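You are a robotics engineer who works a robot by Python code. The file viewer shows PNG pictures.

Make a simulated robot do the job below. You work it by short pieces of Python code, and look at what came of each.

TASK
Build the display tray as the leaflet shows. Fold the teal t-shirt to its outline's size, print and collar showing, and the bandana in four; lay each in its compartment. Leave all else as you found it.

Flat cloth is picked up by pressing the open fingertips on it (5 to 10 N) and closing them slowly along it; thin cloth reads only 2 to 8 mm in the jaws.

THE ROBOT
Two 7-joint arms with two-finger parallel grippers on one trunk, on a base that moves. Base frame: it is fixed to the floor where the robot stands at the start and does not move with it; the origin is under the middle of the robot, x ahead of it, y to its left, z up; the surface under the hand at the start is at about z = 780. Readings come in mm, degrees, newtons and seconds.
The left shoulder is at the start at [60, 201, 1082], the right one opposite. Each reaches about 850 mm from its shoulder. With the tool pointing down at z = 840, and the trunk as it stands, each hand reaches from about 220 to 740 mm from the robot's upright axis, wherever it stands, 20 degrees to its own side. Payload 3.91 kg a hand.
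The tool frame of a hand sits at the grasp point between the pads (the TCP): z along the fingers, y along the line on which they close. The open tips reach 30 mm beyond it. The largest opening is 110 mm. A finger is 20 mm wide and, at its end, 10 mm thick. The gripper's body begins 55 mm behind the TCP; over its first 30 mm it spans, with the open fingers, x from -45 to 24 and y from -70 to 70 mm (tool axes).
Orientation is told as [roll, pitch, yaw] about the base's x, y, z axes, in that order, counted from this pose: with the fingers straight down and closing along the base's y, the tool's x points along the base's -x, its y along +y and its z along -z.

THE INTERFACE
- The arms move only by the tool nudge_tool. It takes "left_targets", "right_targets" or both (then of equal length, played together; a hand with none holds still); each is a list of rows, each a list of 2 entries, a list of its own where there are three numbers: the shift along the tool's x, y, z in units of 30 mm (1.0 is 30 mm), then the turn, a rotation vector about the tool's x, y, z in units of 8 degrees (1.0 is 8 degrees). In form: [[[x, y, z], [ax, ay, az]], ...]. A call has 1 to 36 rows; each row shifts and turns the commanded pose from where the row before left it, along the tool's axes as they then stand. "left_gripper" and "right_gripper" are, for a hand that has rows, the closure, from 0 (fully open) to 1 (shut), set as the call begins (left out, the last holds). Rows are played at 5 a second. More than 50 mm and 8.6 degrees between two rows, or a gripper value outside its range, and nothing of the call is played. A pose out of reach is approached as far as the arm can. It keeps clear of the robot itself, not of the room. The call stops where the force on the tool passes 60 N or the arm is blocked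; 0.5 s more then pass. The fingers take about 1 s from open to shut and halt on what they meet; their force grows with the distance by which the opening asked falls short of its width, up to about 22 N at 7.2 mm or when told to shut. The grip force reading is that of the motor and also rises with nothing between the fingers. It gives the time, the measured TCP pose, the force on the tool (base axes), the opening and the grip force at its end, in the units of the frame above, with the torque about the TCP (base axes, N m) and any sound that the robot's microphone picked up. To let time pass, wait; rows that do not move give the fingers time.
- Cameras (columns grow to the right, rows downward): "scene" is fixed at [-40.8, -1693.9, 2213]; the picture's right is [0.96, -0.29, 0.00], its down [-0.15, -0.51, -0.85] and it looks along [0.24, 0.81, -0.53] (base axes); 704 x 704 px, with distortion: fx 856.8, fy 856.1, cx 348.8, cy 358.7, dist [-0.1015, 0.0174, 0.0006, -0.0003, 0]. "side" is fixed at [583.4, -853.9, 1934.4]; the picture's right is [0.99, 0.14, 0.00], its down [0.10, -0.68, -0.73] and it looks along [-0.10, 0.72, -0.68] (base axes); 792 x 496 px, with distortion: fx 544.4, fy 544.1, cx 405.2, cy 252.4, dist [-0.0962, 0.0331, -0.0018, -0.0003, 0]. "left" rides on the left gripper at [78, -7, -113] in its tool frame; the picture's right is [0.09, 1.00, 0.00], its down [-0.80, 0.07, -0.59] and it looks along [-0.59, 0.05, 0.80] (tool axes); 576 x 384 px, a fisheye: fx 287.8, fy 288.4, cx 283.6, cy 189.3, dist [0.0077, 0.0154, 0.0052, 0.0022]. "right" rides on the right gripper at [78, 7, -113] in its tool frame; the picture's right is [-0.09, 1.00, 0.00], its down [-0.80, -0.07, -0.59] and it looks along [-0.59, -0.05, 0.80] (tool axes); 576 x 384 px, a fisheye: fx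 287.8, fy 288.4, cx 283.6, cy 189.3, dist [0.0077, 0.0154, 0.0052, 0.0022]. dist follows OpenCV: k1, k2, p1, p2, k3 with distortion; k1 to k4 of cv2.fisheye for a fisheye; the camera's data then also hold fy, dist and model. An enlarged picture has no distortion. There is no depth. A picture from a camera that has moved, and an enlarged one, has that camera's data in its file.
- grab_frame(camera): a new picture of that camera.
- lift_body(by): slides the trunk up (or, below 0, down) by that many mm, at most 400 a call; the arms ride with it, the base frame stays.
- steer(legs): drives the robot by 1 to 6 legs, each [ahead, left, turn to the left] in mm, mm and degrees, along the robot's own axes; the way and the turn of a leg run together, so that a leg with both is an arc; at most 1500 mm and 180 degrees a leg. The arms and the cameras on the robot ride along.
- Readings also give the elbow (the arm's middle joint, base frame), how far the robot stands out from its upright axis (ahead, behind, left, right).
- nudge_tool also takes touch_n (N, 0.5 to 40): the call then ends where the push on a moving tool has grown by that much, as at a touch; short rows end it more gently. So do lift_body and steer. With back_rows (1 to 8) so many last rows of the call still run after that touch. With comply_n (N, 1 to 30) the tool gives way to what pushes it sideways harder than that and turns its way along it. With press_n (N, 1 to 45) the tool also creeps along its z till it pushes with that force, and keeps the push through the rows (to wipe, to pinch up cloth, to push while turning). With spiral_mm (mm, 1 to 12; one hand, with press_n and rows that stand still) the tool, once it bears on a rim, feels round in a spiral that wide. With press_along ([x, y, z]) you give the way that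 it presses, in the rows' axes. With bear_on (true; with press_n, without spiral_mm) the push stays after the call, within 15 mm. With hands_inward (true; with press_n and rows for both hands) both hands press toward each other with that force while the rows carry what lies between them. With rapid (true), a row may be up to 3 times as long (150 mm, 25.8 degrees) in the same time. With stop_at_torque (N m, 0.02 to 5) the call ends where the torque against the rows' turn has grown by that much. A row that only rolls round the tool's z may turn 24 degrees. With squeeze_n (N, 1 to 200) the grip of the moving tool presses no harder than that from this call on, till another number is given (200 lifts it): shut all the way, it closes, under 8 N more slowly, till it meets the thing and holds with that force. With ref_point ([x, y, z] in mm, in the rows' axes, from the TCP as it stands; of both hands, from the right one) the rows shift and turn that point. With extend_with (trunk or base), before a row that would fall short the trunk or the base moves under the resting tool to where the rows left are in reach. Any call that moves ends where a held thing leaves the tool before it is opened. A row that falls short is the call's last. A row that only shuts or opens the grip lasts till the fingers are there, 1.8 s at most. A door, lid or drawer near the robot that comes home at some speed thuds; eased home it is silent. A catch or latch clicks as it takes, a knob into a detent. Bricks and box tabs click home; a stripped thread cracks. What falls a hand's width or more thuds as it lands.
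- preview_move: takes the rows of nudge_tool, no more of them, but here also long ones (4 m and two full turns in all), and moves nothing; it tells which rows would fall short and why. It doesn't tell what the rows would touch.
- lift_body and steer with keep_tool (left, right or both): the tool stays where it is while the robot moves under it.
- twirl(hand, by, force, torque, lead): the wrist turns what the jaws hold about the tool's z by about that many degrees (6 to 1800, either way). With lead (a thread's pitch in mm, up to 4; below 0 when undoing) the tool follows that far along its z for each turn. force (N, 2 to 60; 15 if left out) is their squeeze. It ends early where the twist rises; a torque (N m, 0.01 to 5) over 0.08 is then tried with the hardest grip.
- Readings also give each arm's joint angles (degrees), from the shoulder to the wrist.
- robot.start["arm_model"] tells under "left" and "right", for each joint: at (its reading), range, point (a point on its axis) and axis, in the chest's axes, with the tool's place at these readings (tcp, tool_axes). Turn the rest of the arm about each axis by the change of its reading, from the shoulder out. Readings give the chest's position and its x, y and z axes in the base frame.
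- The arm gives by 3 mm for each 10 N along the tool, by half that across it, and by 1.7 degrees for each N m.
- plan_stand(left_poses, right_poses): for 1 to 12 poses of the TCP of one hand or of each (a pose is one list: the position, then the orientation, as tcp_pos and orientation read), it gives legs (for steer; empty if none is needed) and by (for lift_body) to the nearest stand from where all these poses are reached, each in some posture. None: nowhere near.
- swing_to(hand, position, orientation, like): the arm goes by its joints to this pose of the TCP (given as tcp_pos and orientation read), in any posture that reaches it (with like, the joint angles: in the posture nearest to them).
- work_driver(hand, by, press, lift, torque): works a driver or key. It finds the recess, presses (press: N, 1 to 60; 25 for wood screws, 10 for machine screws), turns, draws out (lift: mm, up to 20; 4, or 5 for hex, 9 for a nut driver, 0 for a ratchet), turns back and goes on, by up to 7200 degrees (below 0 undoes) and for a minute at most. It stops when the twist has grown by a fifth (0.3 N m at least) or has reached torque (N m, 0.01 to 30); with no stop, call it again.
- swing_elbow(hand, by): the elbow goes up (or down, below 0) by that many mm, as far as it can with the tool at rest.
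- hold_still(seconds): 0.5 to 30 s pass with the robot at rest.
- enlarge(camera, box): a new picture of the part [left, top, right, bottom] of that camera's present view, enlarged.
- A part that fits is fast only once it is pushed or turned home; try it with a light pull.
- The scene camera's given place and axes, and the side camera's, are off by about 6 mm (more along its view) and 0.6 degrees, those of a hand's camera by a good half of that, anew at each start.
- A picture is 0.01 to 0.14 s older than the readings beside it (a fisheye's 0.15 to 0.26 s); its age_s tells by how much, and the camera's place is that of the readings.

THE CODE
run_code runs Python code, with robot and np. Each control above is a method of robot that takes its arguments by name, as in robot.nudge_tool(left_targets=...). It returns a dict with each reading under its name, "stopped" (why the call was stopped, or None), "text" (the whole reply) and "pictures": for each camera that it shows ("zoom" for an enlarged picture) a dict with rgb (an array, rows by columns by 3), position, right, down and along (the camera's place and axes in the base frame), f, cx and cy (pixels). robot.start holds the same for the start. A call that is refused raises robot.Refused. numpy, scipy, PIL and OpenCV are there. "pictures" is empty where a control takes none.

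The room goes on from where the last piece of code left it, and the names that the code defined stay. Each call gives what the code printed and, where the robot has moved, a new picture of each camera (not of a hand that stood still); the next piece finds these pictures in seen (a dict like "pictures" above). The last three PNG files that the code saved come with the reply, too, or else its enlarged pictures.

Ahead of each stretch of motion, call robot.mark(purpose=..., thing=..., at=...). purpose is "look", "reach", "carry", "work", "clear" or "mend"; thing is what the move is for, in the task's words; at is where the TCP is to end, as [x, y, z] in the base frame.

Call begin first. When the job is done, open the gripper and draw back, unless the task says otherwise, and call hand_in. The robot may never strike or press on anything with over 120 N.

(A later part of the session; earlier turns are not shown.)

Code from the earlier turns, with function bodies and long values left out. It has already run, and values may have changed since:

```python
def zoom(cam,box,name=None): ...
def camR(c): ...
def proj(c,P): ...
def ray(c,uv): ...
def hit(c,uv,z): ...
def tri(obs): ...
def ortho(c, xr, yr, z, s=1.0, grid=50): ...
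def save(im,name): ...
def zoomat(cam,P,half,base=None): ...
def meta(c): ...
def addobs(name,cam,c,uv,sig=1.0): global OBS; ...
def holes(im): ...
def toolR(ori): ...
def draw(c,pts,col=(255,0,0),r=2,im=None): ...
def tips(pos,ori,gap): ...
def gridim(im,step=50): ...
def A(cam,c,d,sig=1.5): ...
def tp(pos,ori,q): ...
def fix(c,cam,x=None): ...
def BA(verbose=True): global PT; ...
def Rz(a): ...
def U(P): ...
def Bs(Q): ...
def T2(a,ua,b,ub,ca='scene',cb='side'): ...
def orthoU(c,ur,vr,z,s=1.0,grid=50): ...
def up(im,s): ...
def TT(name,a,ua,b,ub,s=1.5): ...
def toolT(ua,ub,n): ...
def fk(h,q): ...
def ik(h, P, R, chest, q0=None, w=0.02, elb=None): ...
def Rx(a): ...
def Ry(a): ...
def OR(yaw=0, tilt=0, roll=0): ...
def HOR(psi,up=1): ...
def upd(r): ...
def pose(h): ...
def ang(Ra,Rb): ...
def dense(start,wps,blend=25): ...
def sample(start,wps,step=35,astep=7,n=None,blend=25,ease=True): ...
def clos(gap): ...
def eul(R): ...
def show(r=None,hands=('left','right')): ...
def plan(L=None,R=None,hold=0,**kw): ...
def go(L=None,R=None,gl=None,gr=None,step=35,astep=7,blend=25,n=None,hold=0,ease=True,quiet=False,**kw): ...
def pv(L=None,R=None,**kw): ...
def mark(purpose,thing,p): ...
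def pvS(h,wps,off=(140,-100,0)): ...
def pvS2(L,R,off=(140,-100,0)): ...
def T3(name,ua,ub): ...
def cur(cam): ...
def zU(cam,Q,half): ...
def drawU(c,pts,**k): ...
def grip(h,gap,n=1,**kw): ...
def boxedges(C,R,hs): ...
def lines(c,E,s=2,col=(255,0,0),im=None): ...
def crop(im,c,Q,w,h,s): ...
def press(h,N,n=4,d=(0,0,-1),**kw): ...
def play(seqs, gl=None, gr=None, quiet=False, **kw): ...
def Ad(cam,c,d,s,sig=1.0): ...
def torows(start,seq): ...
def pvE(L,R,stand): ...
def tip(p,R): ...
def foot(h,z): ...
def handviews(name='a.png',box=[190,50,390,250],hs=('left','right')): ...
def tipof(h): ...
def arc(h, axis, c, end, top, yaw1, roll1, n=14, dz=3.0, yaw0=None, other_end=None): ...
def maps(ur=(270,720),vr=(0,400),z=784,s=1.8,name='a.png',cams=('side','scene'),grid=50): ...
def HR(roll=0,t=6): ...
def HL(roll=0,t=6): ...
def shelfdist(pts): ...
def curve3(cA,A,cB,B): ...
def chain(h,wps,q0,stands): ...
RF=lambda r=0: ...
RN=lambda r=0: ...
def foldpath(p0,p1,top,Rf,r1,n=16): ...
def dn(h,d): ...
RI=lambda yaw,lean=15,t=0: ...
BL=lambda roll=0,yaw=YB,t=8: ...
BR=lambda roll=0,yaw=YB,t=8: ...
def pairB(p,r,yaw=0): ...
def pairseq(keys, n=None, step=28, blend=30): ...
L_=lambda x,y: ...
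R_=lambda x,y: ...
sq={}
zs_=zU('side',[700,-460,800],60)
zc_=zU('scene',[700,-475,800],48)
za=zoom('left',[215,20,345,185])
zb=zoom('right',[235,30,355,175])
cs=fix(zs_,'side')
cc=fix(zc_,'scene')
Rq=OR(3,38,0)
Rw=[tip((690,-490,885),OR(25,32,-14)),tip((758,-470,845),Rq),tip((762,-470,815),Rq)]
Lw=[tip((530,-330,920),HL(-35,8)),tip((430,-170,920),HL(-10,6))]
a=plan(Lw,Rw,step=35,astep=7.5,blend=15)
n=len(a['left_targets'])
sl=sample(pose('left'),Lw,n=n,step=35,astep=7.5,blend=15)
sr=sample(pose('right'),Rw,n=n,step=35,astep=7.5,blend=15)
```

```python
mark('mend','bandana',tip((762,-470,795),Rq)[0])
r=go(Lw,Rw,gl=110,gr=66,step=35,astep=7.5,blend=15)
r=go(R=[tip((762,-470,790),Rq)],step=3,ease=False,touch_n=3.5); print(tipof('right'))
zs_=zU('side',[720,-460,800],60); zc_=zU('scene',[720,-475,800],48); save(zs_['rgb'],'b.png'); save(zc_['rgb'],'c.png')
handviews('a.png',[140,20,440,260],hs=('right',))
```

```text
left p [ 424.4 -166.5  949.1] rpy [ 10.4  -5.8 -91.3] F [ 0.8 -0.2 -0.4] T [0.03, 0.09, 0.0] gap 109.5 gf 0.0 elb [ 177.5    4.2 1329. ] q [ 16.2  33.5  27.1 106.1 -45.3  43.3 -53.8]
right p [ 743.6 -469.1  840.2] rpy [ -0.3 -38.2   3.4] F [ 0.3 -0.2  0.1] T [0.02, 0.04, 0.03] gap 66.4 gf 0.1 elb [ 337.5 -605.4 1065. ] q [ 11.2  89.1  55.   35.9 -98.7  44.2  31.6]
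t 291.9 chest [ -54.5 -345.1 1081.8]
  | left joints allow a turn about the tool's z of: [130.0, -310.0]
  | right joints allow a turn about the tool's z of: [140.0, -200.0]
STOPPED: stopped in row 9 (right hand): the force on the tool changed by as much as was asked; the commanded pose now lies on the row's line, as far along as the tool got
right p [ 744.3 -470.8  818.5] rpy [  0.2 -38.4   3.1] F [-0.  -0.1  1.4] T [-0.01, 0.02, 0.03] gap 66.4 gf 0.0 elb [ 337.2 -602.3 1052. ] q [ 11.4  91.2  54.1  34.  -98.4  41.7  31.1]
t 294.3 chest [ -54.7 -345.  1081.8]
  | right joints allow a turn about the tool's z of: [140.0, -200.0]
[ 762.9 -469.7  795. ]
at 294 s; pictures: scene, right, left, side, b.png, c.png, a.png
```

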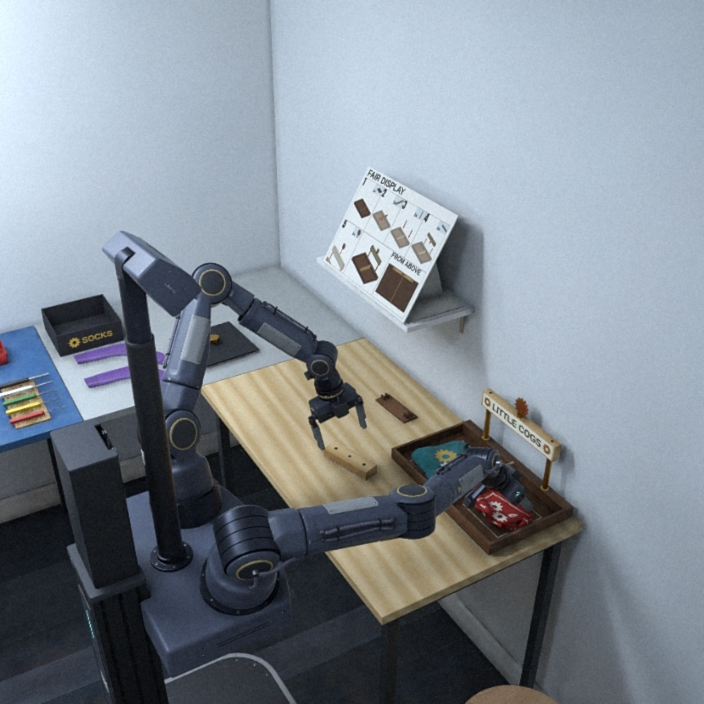

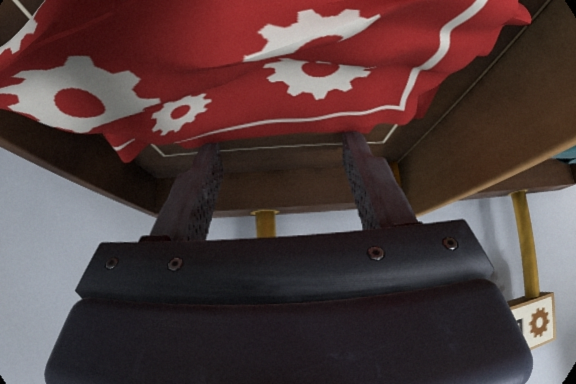

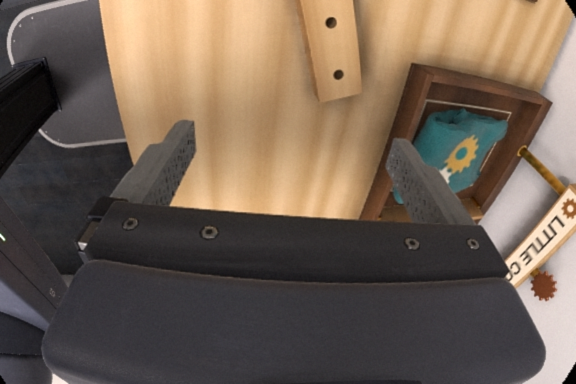

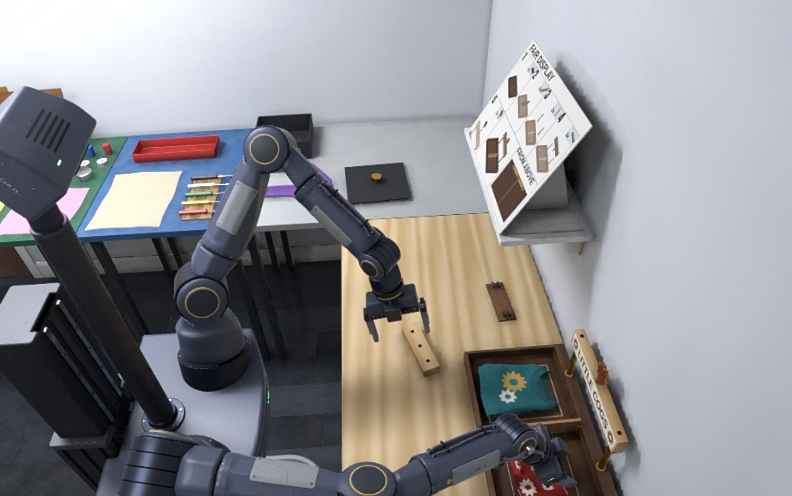

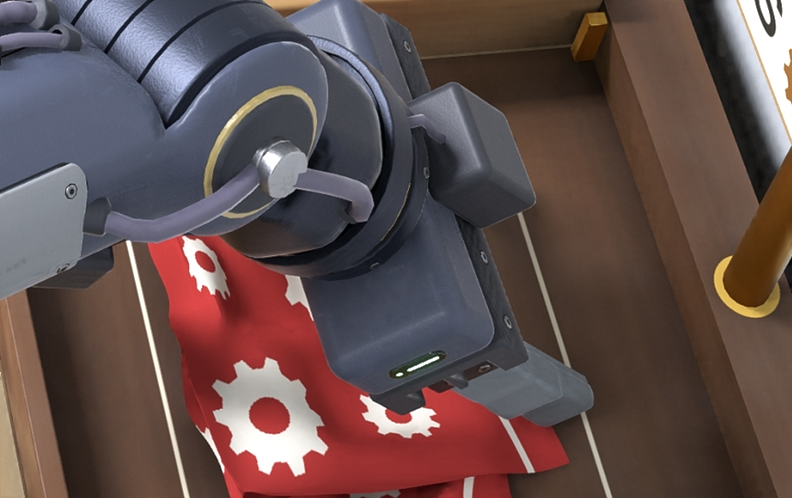

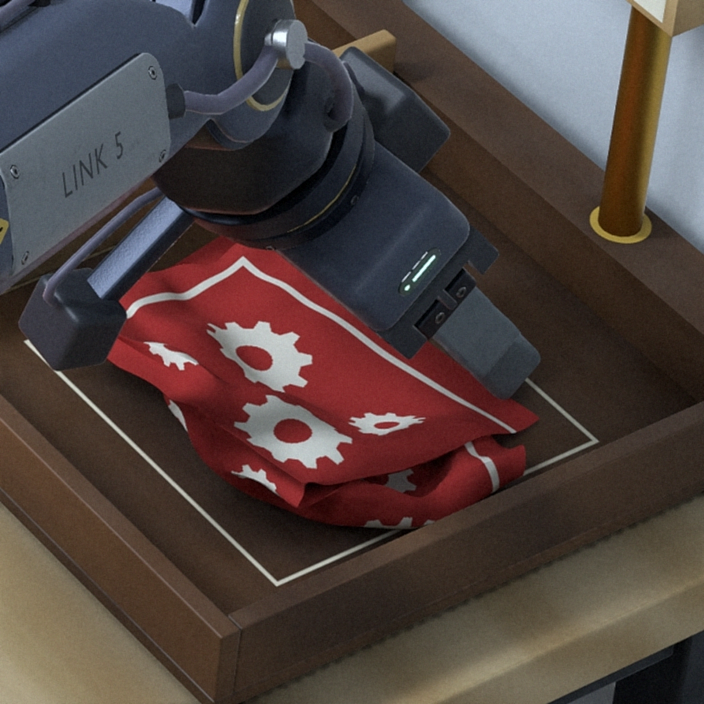

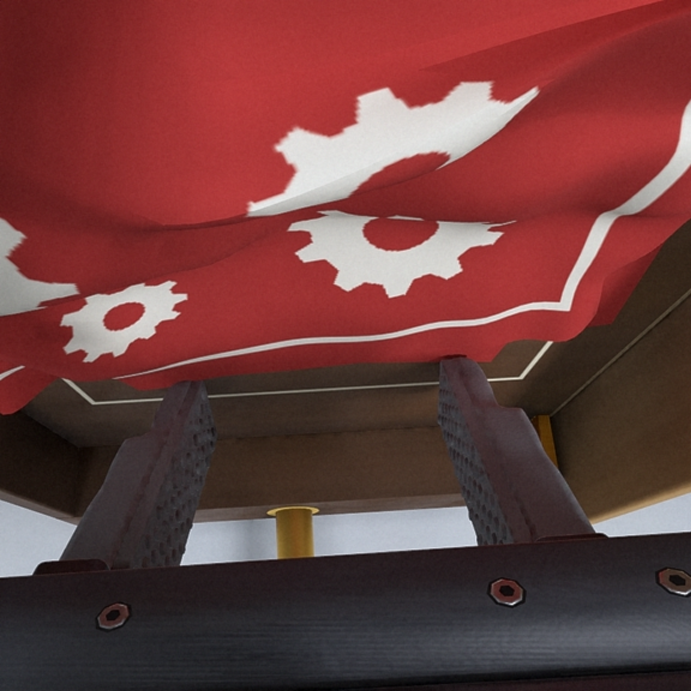

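```python
za=zoom('right',[175,120,235,170]); zb=zoom('right',[330,110,390,160]); save(np.hstack([za['rgb'],zb['rgb']]),'a.png')
z1=zU('side',[755,-510,792],18); z2=zU('scene',[755,-510,792],14); save(z1['rgb'],'b.png'); save(z2['rgb'],'c.png')
cr=fix(cur('right'),'right')
for uv in((211,144),(353,131),(372,135),(185,146)): print(uv,U(hit(cr,uv,788.5)).round(1))
cs=fix(zs_,'side'); cc=fix(zc_,'scene')
for nm,obs in dict(topR=[(cs,(567,462)),(cc,(538,420))],bigR=[(cs,(269,414)),(cc,(293,431))]).items():
    P,e=tri(obs); print(nm,U(P).round(1),e.round(1))
```

```text
(211, 144) [ 759.2 -508.3  788.5]
(353, 131) [ 753.5 -430.8  788.5]
(372, 135) [ 759.2 -418.4  788.5]
(185, 146) [ 758.7 -523.4  788.5]
topR [ 762.4 -523.9  787.7] [0.1 0.1]
bigR [ 661.4 -513.7  821.2] [0.3 0.3]
at 294 s; pictures: a.png, b.png, c.png
```

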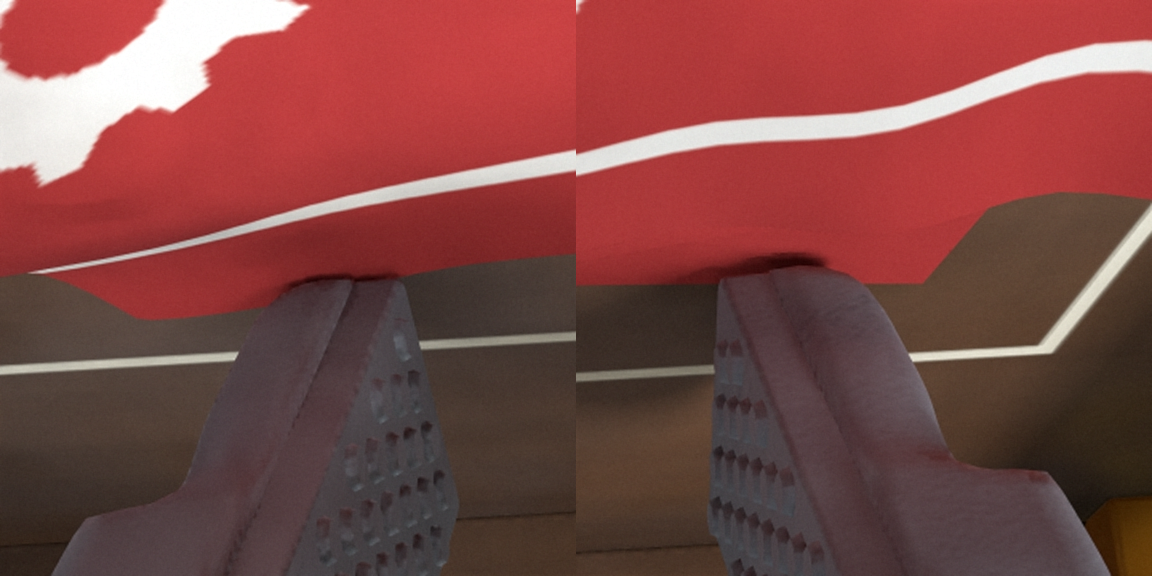

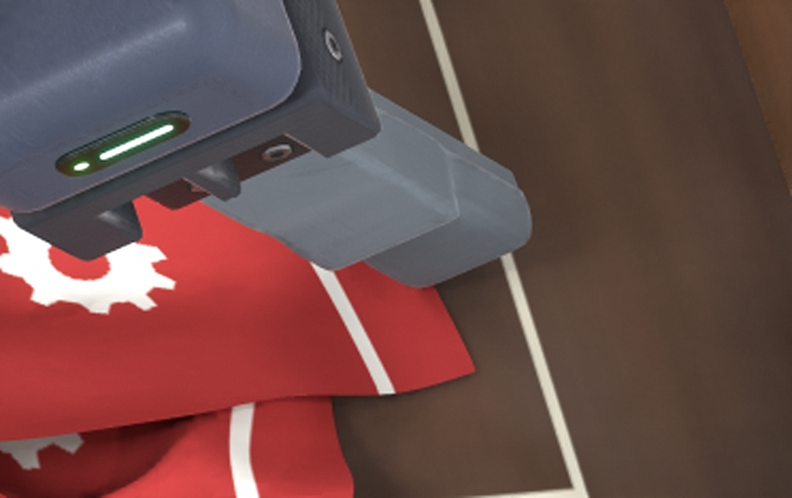

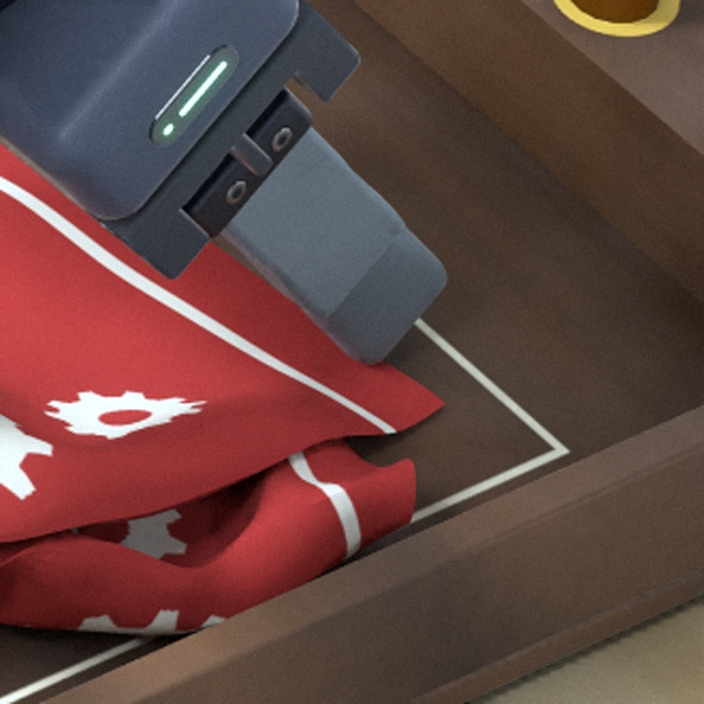

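```python
t=tipof('right'); Rq2=OR(3.5,38,-0.6)
mark('mend','bandana',tip((773,-470,794),Rq2)[0])
r=play({'right':[tip(t+[-1,0,2.5],Rq2),tip(t+[-4.5,0,2],Rq2),tip(t+[-4.5,0,-0.5],Rq2)]},quiet=True)
r=press('right',5,n=4); print(tipof('right'))
za=zoom('right',[175,120,235,170]); zb=zoom('right',[330,110,390,160]); save(np.hstack([za['rgb'],zb['rgb']]),'a.png')
```

```text
right p [ 739.7 -470.6  818.4] rpy [ -0.5 -38.    3.5] F [-0.5  0.1  4.5] T [0.09, -0.02, 0.03] gap 66.4 gf 0.0 elb [ 336.7 -604.2 1055. ] q [ 11.6  90.6  53.2  35.6 -98.9  42.2  32.5]
t 296.4 chest [ -55.1 -344.9 1081.9]
  | left_mean force: [0.76, 0.05, -0.22]
  | right_mean force: [-0.34, -0.05, 4.1]
  | right joints allow a turn about the tool's z of: [140.0, -200.0]
[ 758.2 -469.7  794.8]
at 296 s; pictures: scene, right, side, a.png
```

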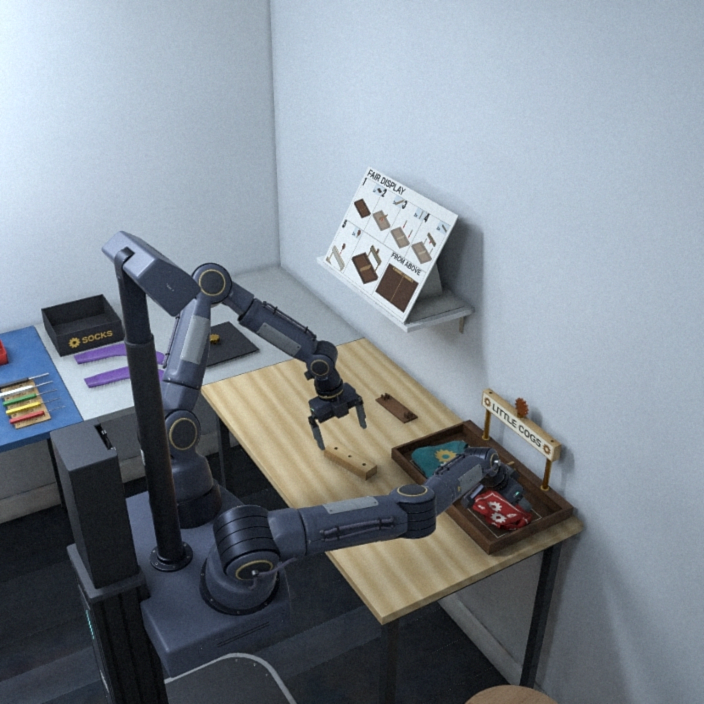

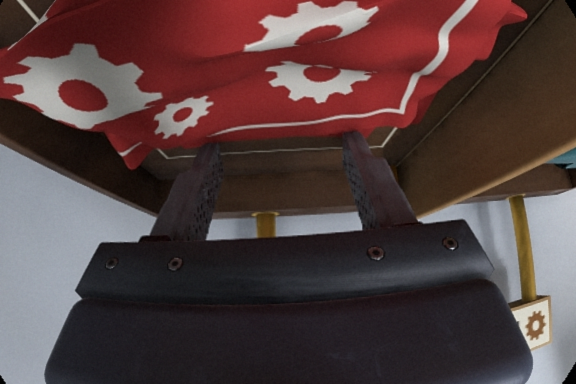

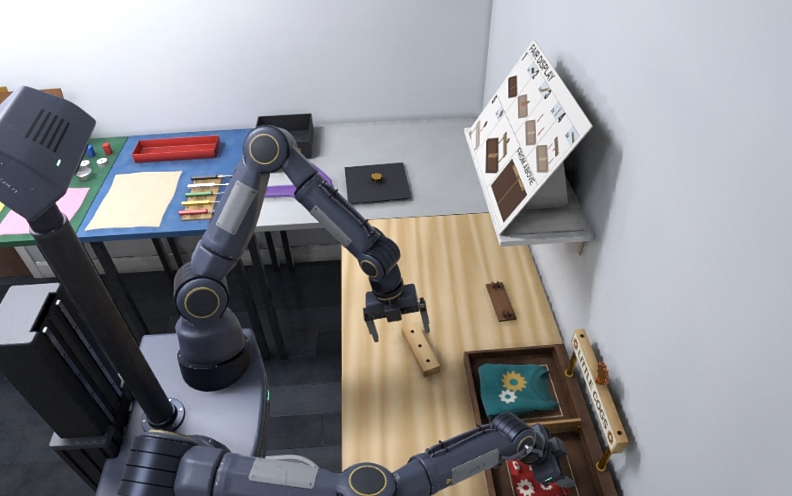

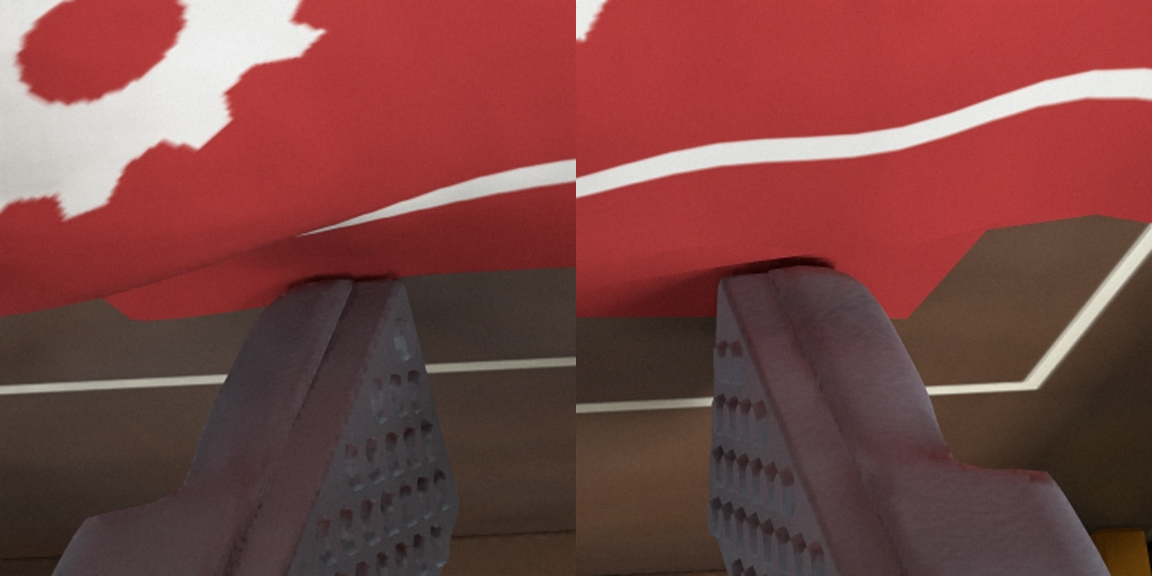

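```python
t=tipof('right'); R=pose('right')[1]
seq=[tip(t+np.array([16,0,0])*s,OR(3.5-2.5*s,38,-0.3)) for s in(.15,.4,.65,.85,1,1)]
mark('mend','bandana',seq[-1][0])
r=play({'right':seq},gr=92,press_n=5,press_along=(R.T@np.array([0,0,-1.])).tolist()); print(tipof('right'))
zs_=zU('side',[720,-460,800],60); zc_=zU('scene',[720,-475,800],48); save(zs_['rgb'],'b.png'); save(zc_['rgb'],'c.png')
handviews('a.png',[100,0,480,260],hs=('right',))
```

```text
right p [ 756.2 -470.1  818.2] rpy [ -0.2 -37.9   1.2] F [0.2 0.3 5.3] T [-0.03, 0.02, 0.06] gap 92.1 gf 0.0 elb [ 339.8 -573.1 1046. ] q [  7.2  94.   55.   24.4 -95.5  42.8  26.9]
t 298.0 chest [ -55.  -344.9 1081.9]
  | right joints allow a turn about the tool's z of: [140.0, -200.0]
[ 774.7 -469.8  794.5]
at 298 s; pictures: scene, right, side, b.png, c.png, a.png
```

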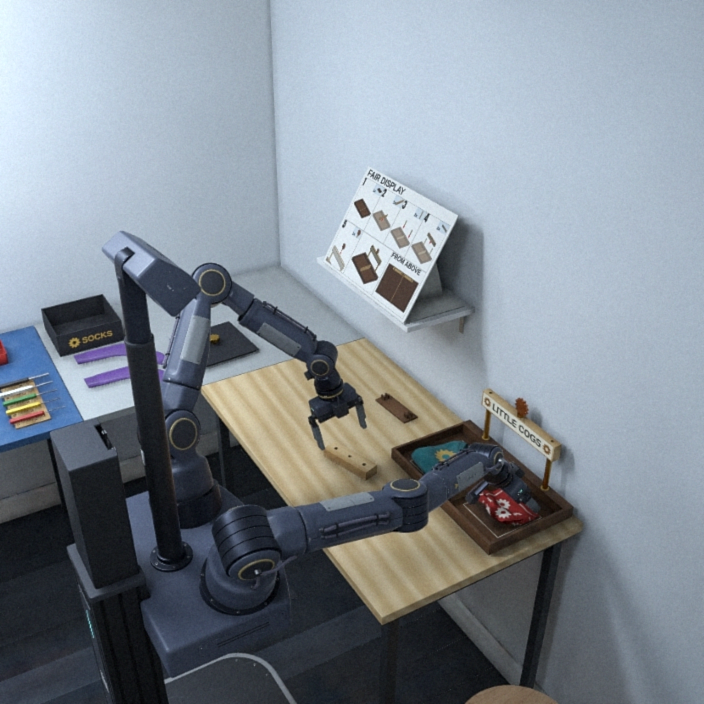

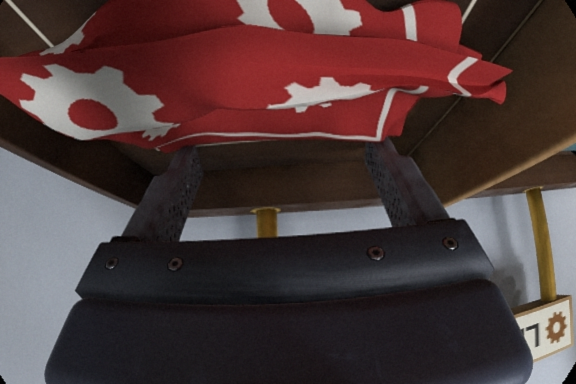

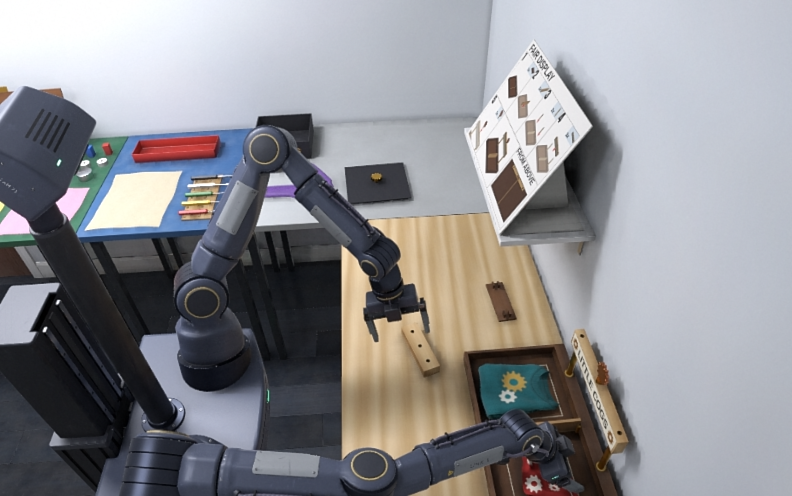

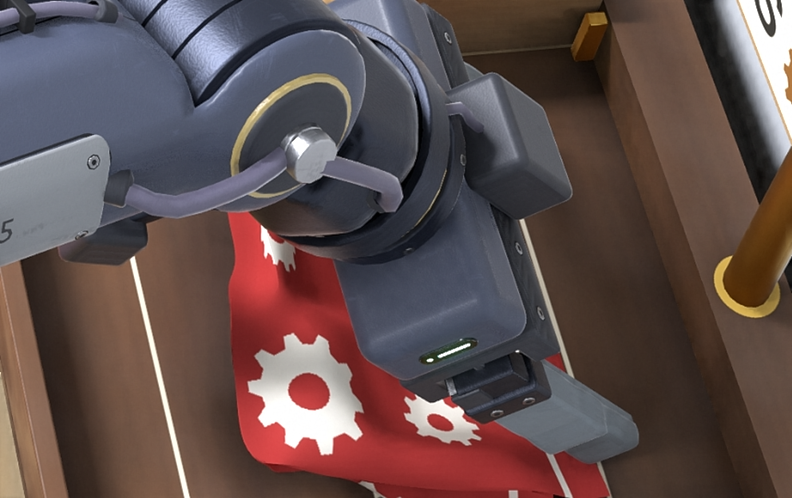

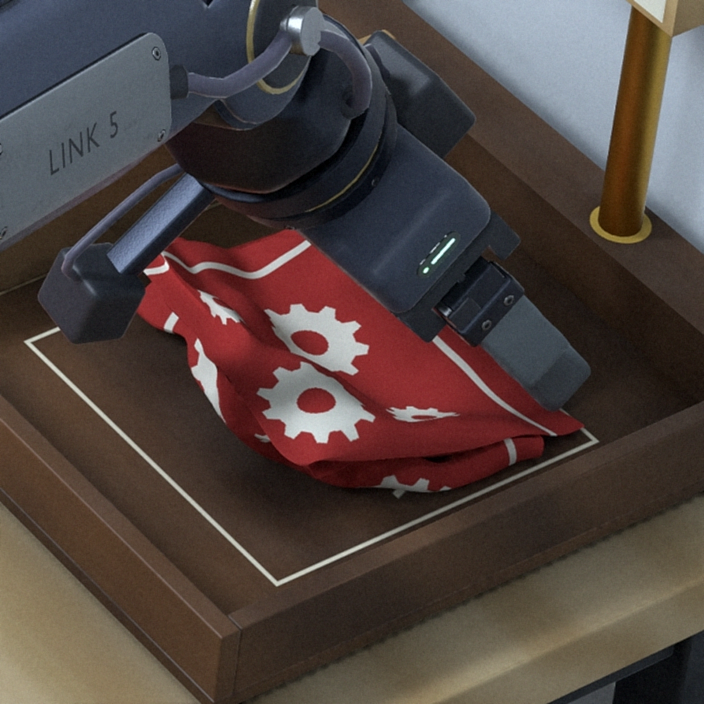

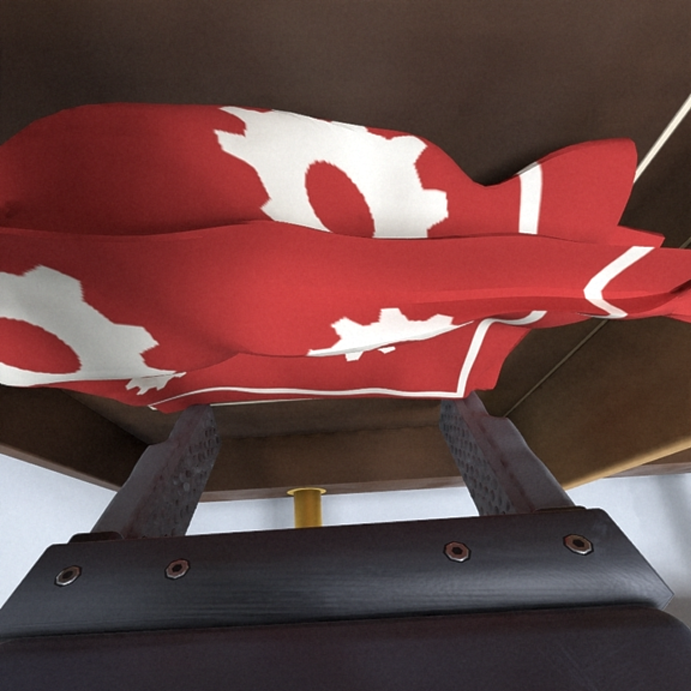

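```python
cs=fix(zs_,'side'); cc=fix(zc_,'scene'); cr=fix(cur('right'),'right')
for nm,obs in dict(topR=[(cs,(608,495)),(cc,(583,428))],bigR=[(cs,(309,391)),(cc,(316,401)),(cr,(87,115))],small=[(cs,(441,421)),(cc,(422,413))],foldR=[(cs,(268,463)),(cc,(306,463))],whiteApexL=[(cc,(146,272)),(cr,(450,78))],underWhite=[(cc,(172,317)),(cr,(410,10))]).items():
    P,e=tri(obs); print(nm,U(P).round(1),e.round(1))
for uv in((380,138),(392,136),(330,0),(460,8)): print(uv,U(hit(cr,uv,789)).round(1))
```

```text
topR [ 771.7 -535.8  789.2] [0. 0.]
bigR [ 674.7 -508.9  823.9] [0.5 0.4 0.9]
small [ 721.5 -511.6  799.6] [0.5 0.5]
foldR [ 657.1 -527.4  819.7] [0.7 0.7]
whiteApexL [ 656.  -442.5  836.2] [1.8 1.8]
underWhite [ 676.5 -432.3  799.9] [1.4 1.4]
(380, 138) [ 774.9 -413.4  789. ]
(392, 136) [ 772.7 -406.7  789. ]
(330, 0) [ 680.9 -451.   789. ]
(460, 8) [ 680.3 -410.5  789. ]
at 298 s; pictures: none, as the robot has not moved
```

```python
t=tipof('right'); R=pose('right')[1]
mark('mend','bandana',tip((645,-472,792),OR(0,8,0))[0])
r=play({'right':[tip(t+[0,0,9],R),tip(t+[-4,0,30],OR(1,36,0))]},quiet=True)
w1=[tip((735,-471,858),OR(0,25,0)),tip((690,-472,860),OR(0,12,0)),tip((674,-472,840),OR(0,9,0))]
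w2=[tip((659,-472,824),OR(0,8,0)),tip((649,-472,810),OR(0,8,0)),tip((645,-472,797),OR(0,8,0))]
s1=sample(pose('right'),w1,step=28,blend=12); s2=sample(s1[-1],w2,step=10,blend=4)
r=play({'right':s1+s2},gr=70)
r=press('right',7,n=6); print(tipof('right'))
zs_=zU('side',[700,-460,800],60); zc_=zU('scene',[700,-475,800],48); save(zs_['rgb'],'b.png'); save(zc_['rgb'],'c.png')
handviews('a.png',[100,0,480,260],hs=('right',))
```

```text
right p [ 641.2 -471.7  826.4] rpy [-0.  -8.1 -0. ] F [-0.1  0.   0.3] T [-0.0, -0.01, 0.01] gap 69.2 gf 0.1 elb [ 336.4 -614.4 1078. ] q [ 11.9  86.5  57.8  39.7 -84.7  74.1  28.3]
t 302.1 chest [ -54.6 -345.  1082.6]
  | right joints allow a turn about the tool's z of: [140.0, -200.0]
right p [ 641.  -471.8  819.1] rpy [-0.4 -8.2 -0. ] F [-0.6  0.4  7.6] T [-0.24, 0.02, -0.01] gap 69.2 gf 0.0 elb [ 335.9 -612.2 1075. ] q [ 11.8  87.2  57.2  39.3 -84.9  73.4  28.4]
t 303.5 chest [ -55.2 -344.8 1082.7]
  | left_mean force: [0.61, -0.04, -0.23]
  | right_mean force: [-0.22, 0.02, 3.35]
  | right joints allow a turn about the tool's z of: [140.0, -200.0]
[ 645.3 -472.   789.4]
at 304 s; pictures: scene, right, side, b.png, c.png, a.png
```

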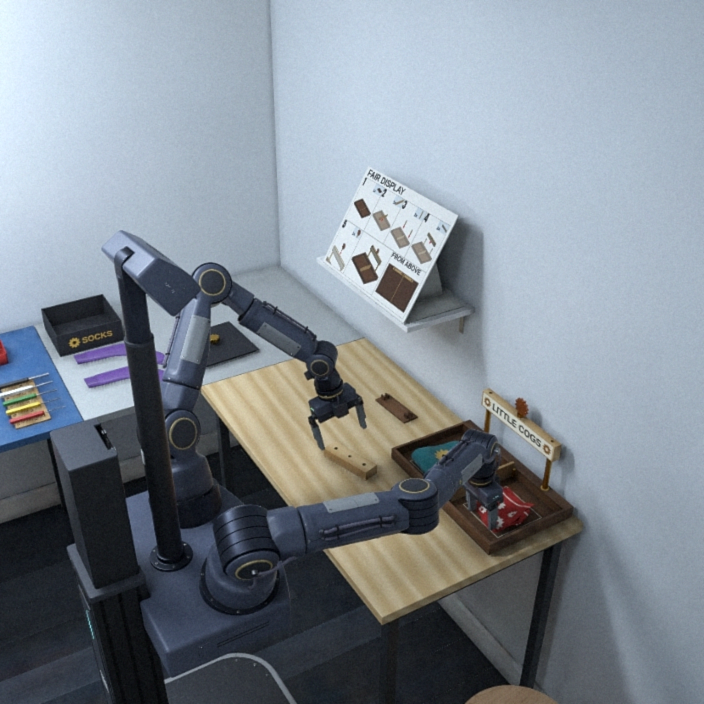

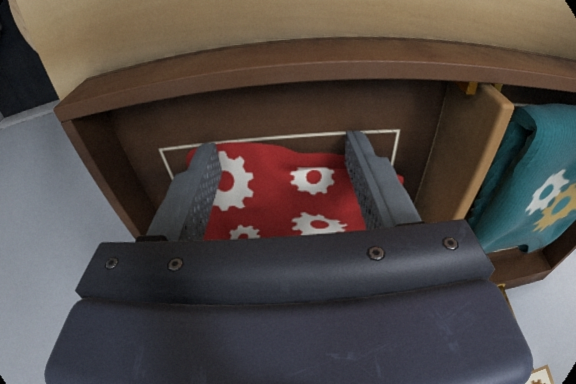

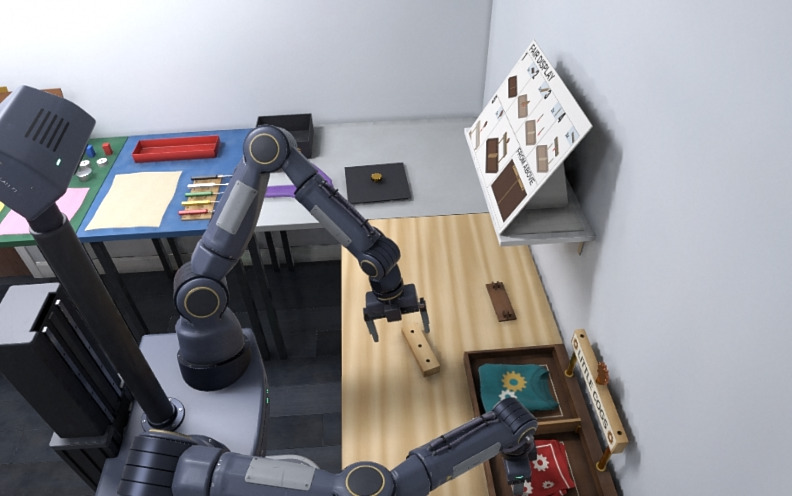

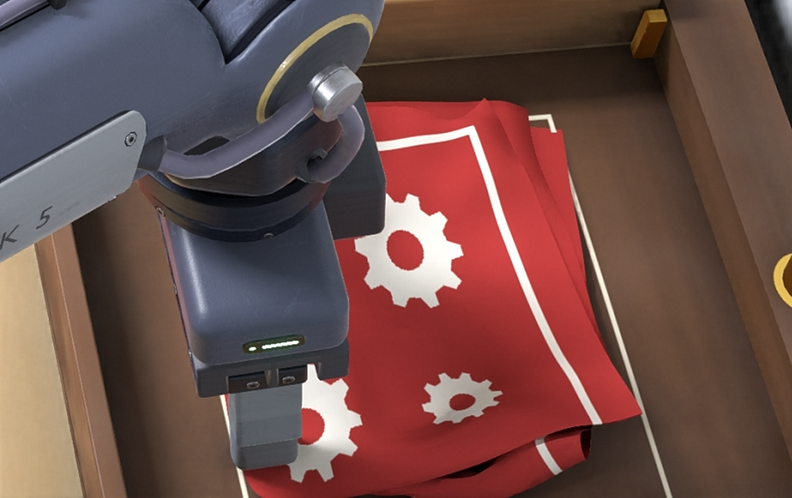

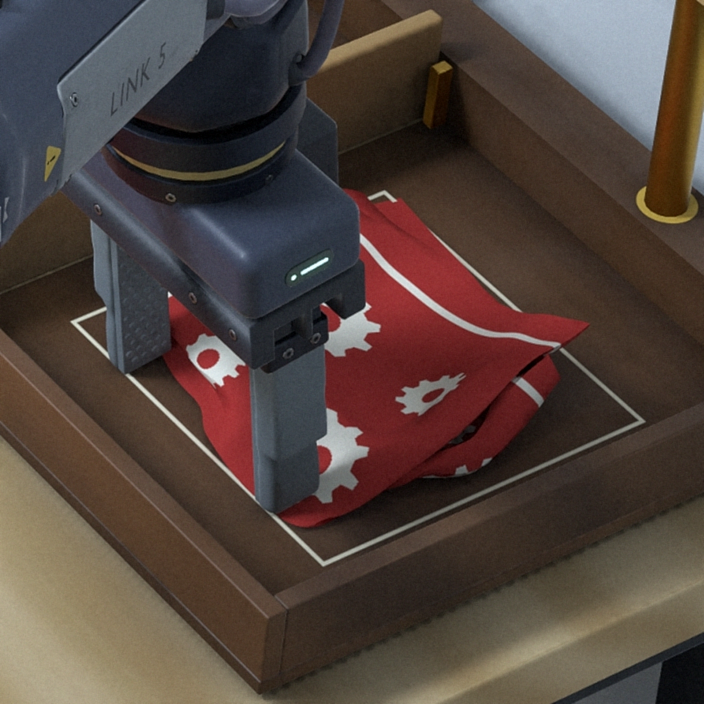

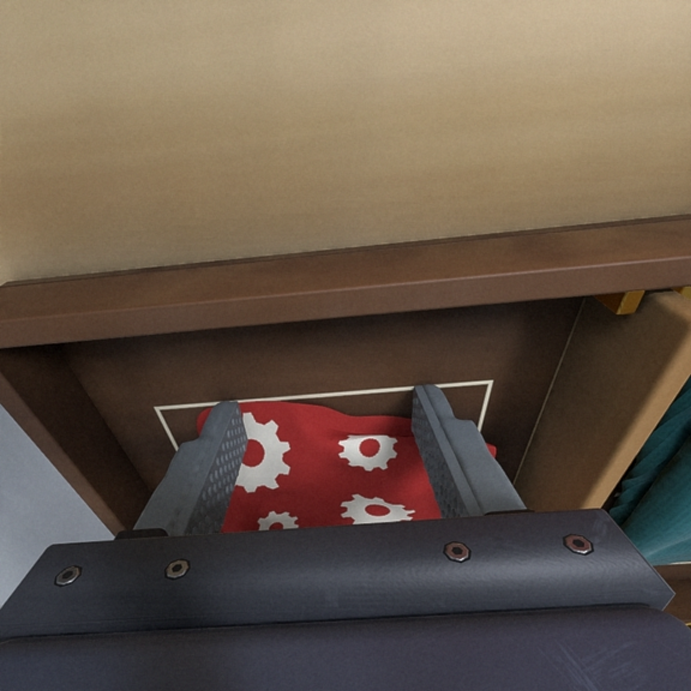

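```python
t=tipof('right'); R=pose('right')[1]
w=[tip(t+[-3,0,25],R),tip(t+[-5,0,75],OR(0,10,0))]
mark('clear','bandana',w[-1][0])
r=go(R=w,step=22,blend=8); print(tipof('right'))
maps((570,850),(-600,-350),795,2.4,'a.png')
zs_=zU('side',[700,-460,800],60); zc_=zU('scene',[700,-475,800],42); save(zc_['rgb'],'c.png')
zr_=handviews('b.png',[170,60,410,240],hs=('right',))
```

```text
right p [ 634.6 -472.4  890.9] rpy [ 0.3 -9.5 -0.1] F [-0.1 -0.2  0.4] T [0.03, -0.02, 0.02] gap 69.2 gf 0.1 elb [ 330.4 -631.5 1117. ] q [ 12.6  79.2  59.1  46.4 -82.7  77.6  31.4]
t 305.0 chest [ -54.6 -345.2 1082. ]
  | right joints allow a turn about the tool's z of: [140.0, -200.0]
[ 639.6 -472.2  861.3]
at 305 s; pictures: scene, right, side, a.png, c.png, b.png
```

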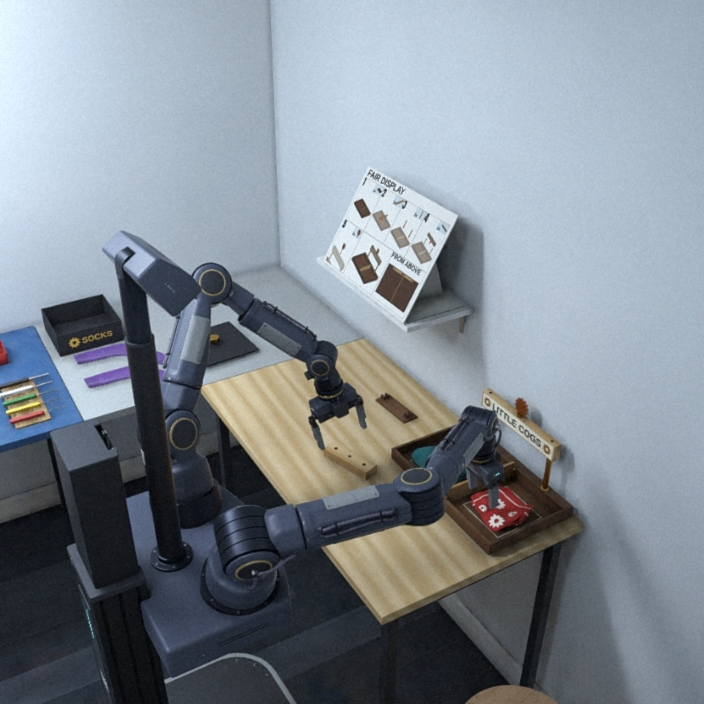

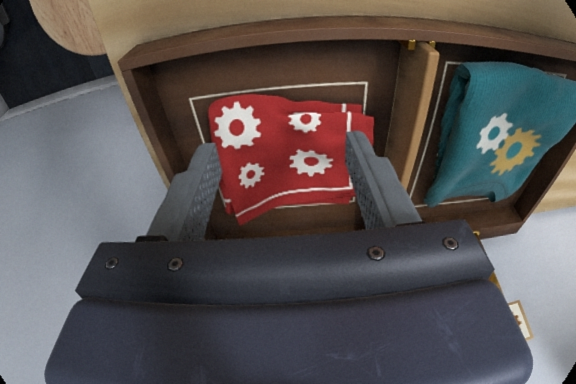

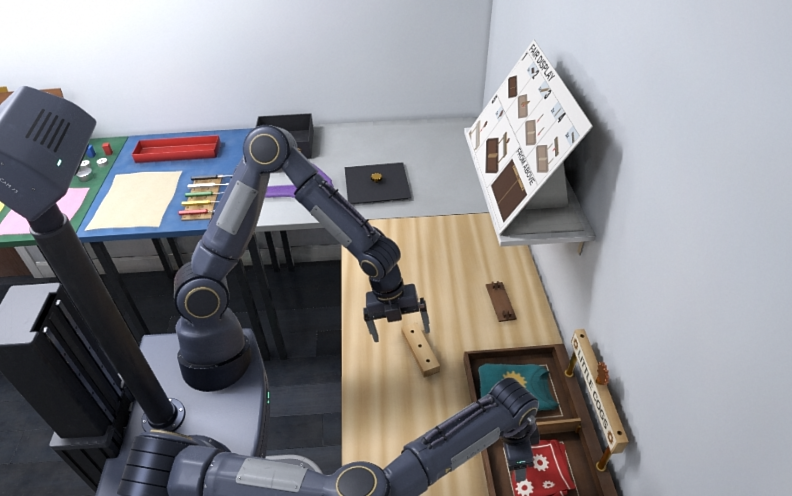

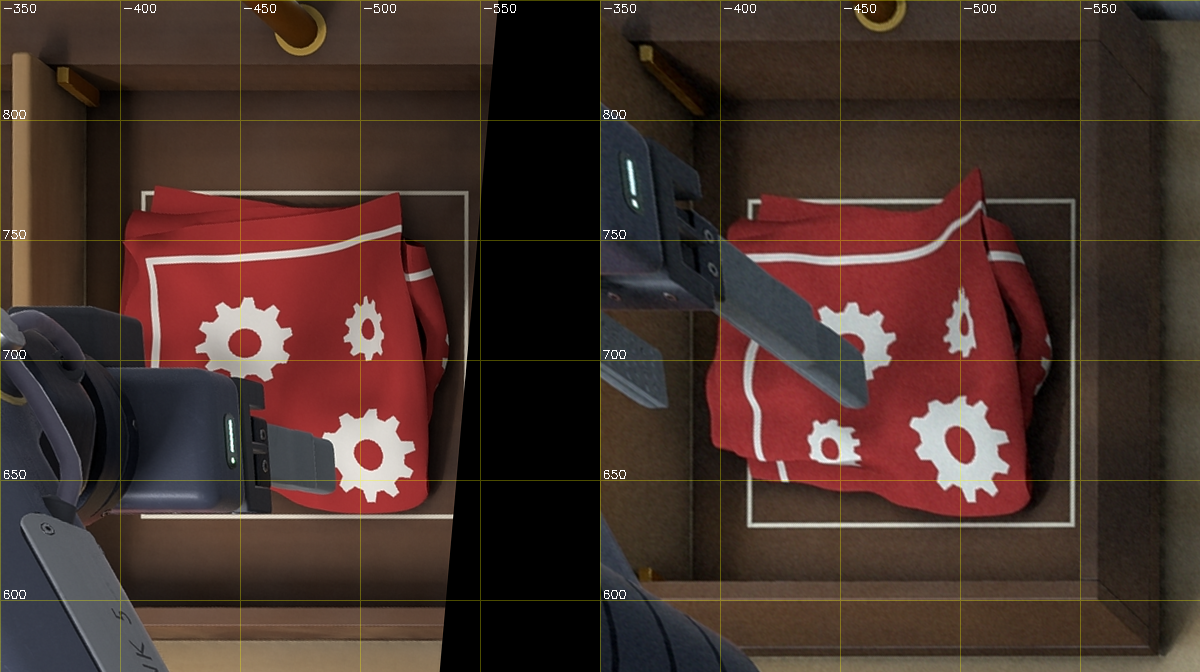

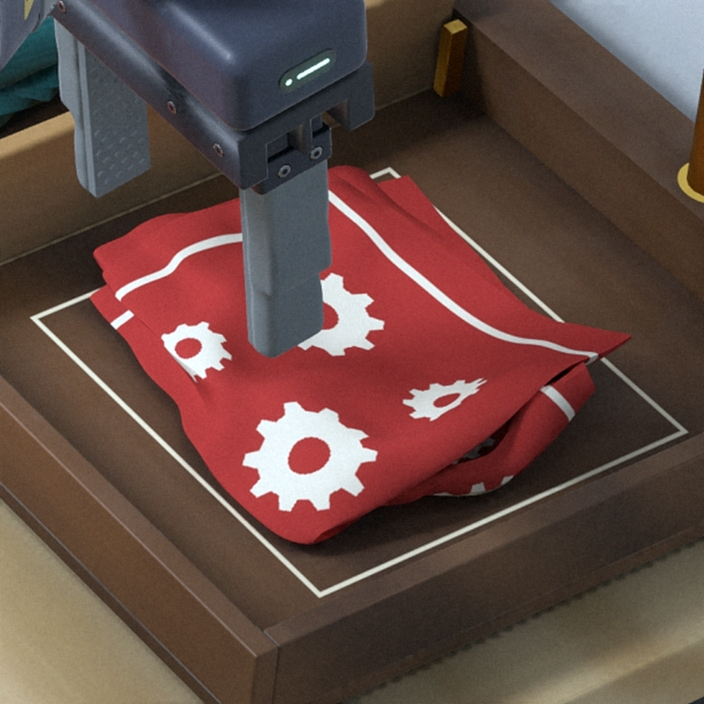

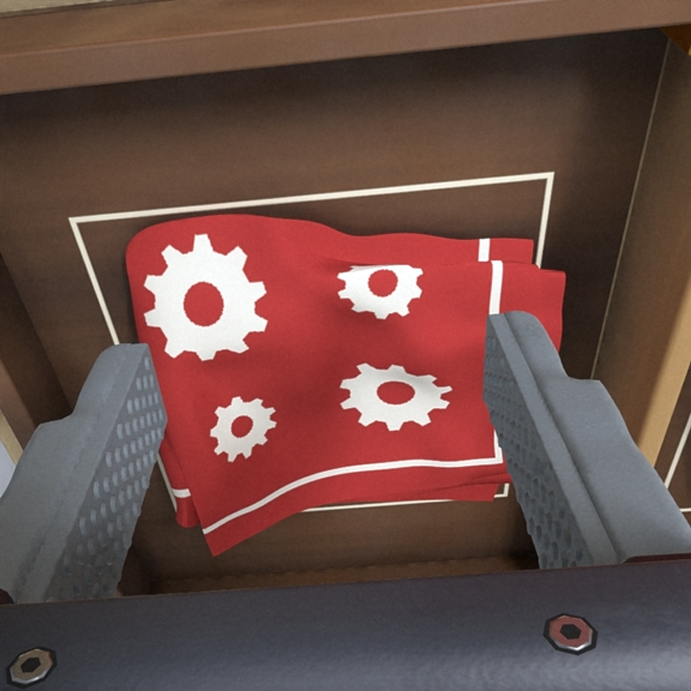

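```python
cs=fix(zs_,'side'); cc=fix(zc_,'scene'); cr=fix(zr_[0],'right'); Q=lambda x,y:(x/1.2,y/1.2)
for nm,obs in dict(topR=[(cc,(630,335)),(cr,Q(214,556))],bigR=[(cc,(310,455)),(cr,Q(203,304))],smallR=[(cc,(446,401)),(cr,Q(242,425))],smallL=[(cc,(188,349)),(cr,Q(381,279))],whiteL=[(cc,(118,297)),(cr,Q(497,261))],whiteL2=[(cc,(114,326)),(cr,Q(485,239))],foldL=[(cc,(94,252)),(cr,Q(565,273))],foldL2=[(cc,(91,298)),(cr,Q(532,239))],underL=[(cc,(408,176)),(cr,Q(493,499))],underR=[(cc,(573,418)),(cr,Q(176,496))],foldR=[(cc,(305,540)),(cr,Q(135,235))]).items():
    P,e=tri(obs); print(nm,U(P).round(1),e.round(1))
save(orthoU(cr,(600,820),(-580,-370),795,3,50),'a.png')
```

```text
topR [ 763.  -523.6  815.1] [0.2 0.2]
bigR [ 658.7 -507.   803.1] [0.4 0.4]
smallR [ 711.8 -504.9  798.2] [0.1 0.1]
smallL [ 654.5 -455.1  805.2] [0.4 0.4]
whiteL [ 655.3 -421.4  799.3] [0.1 0.1]
whiteL2 [ 653.2 -423.4  790.4] [0.1 0.1]
foldL [ 661.9 -401.   798.5] [0.2 0.2]
foldL2 [ 655.1 -409.4  789.8] [0.3 0.3]
underL [ 776.3 -410.6  786. ] [0.3 0.3]
underR [ 735.6 -533.5  805.2] [1.6 1.6]
foldR [ 642.9 -524.7  791.1] [1.6 1.6]
at 305 s; pictures: a.png
```

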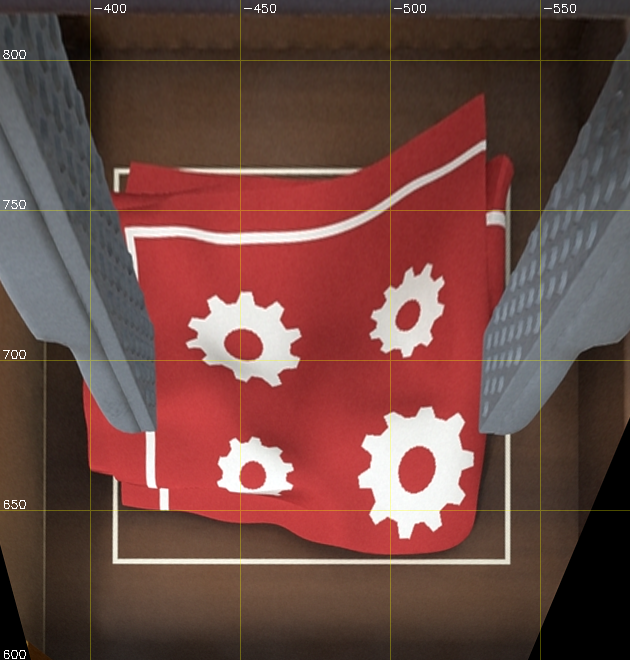

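```python
w=[tip((600,-485,900),OR(0,10,0)),tip((400,-540,930),OR(0,5,0))]
mark('clear','bandana',w[-1][0])
r=go(R=w,gr=110,step=38,blend=25); print(tipof('right'))
maps((560,880),(-600,-130),798,1.7,'a.png')
save(zU('scene',[715,-364,860],100)['rgb'],'b.png'); save(zU('side',[715,-330,850],125)['rgb'],'c.png')
```

```text
right p [ 396.2 -540.9  958.3] rpy [ 0.1 -5.7 -0.2] F [0.  0.2 0.3] T [-0.03, 0.02, 0.01] gap 110.0 gf 0.0 elb [ 195.  -791.1 1219. ] q [ 44.8  51.2  71.6 109.2 -73.2  76.4  55.6]
t 307.2 chest [ -55.4 -345.6 1082.9]
  | right joints allow a turn about the tool's z of: [130.0, -230.0]
[ 399.2 -540.8  928.4]
at 307 s; pictures: scene, right, side, a.png, b.png, c.png
```

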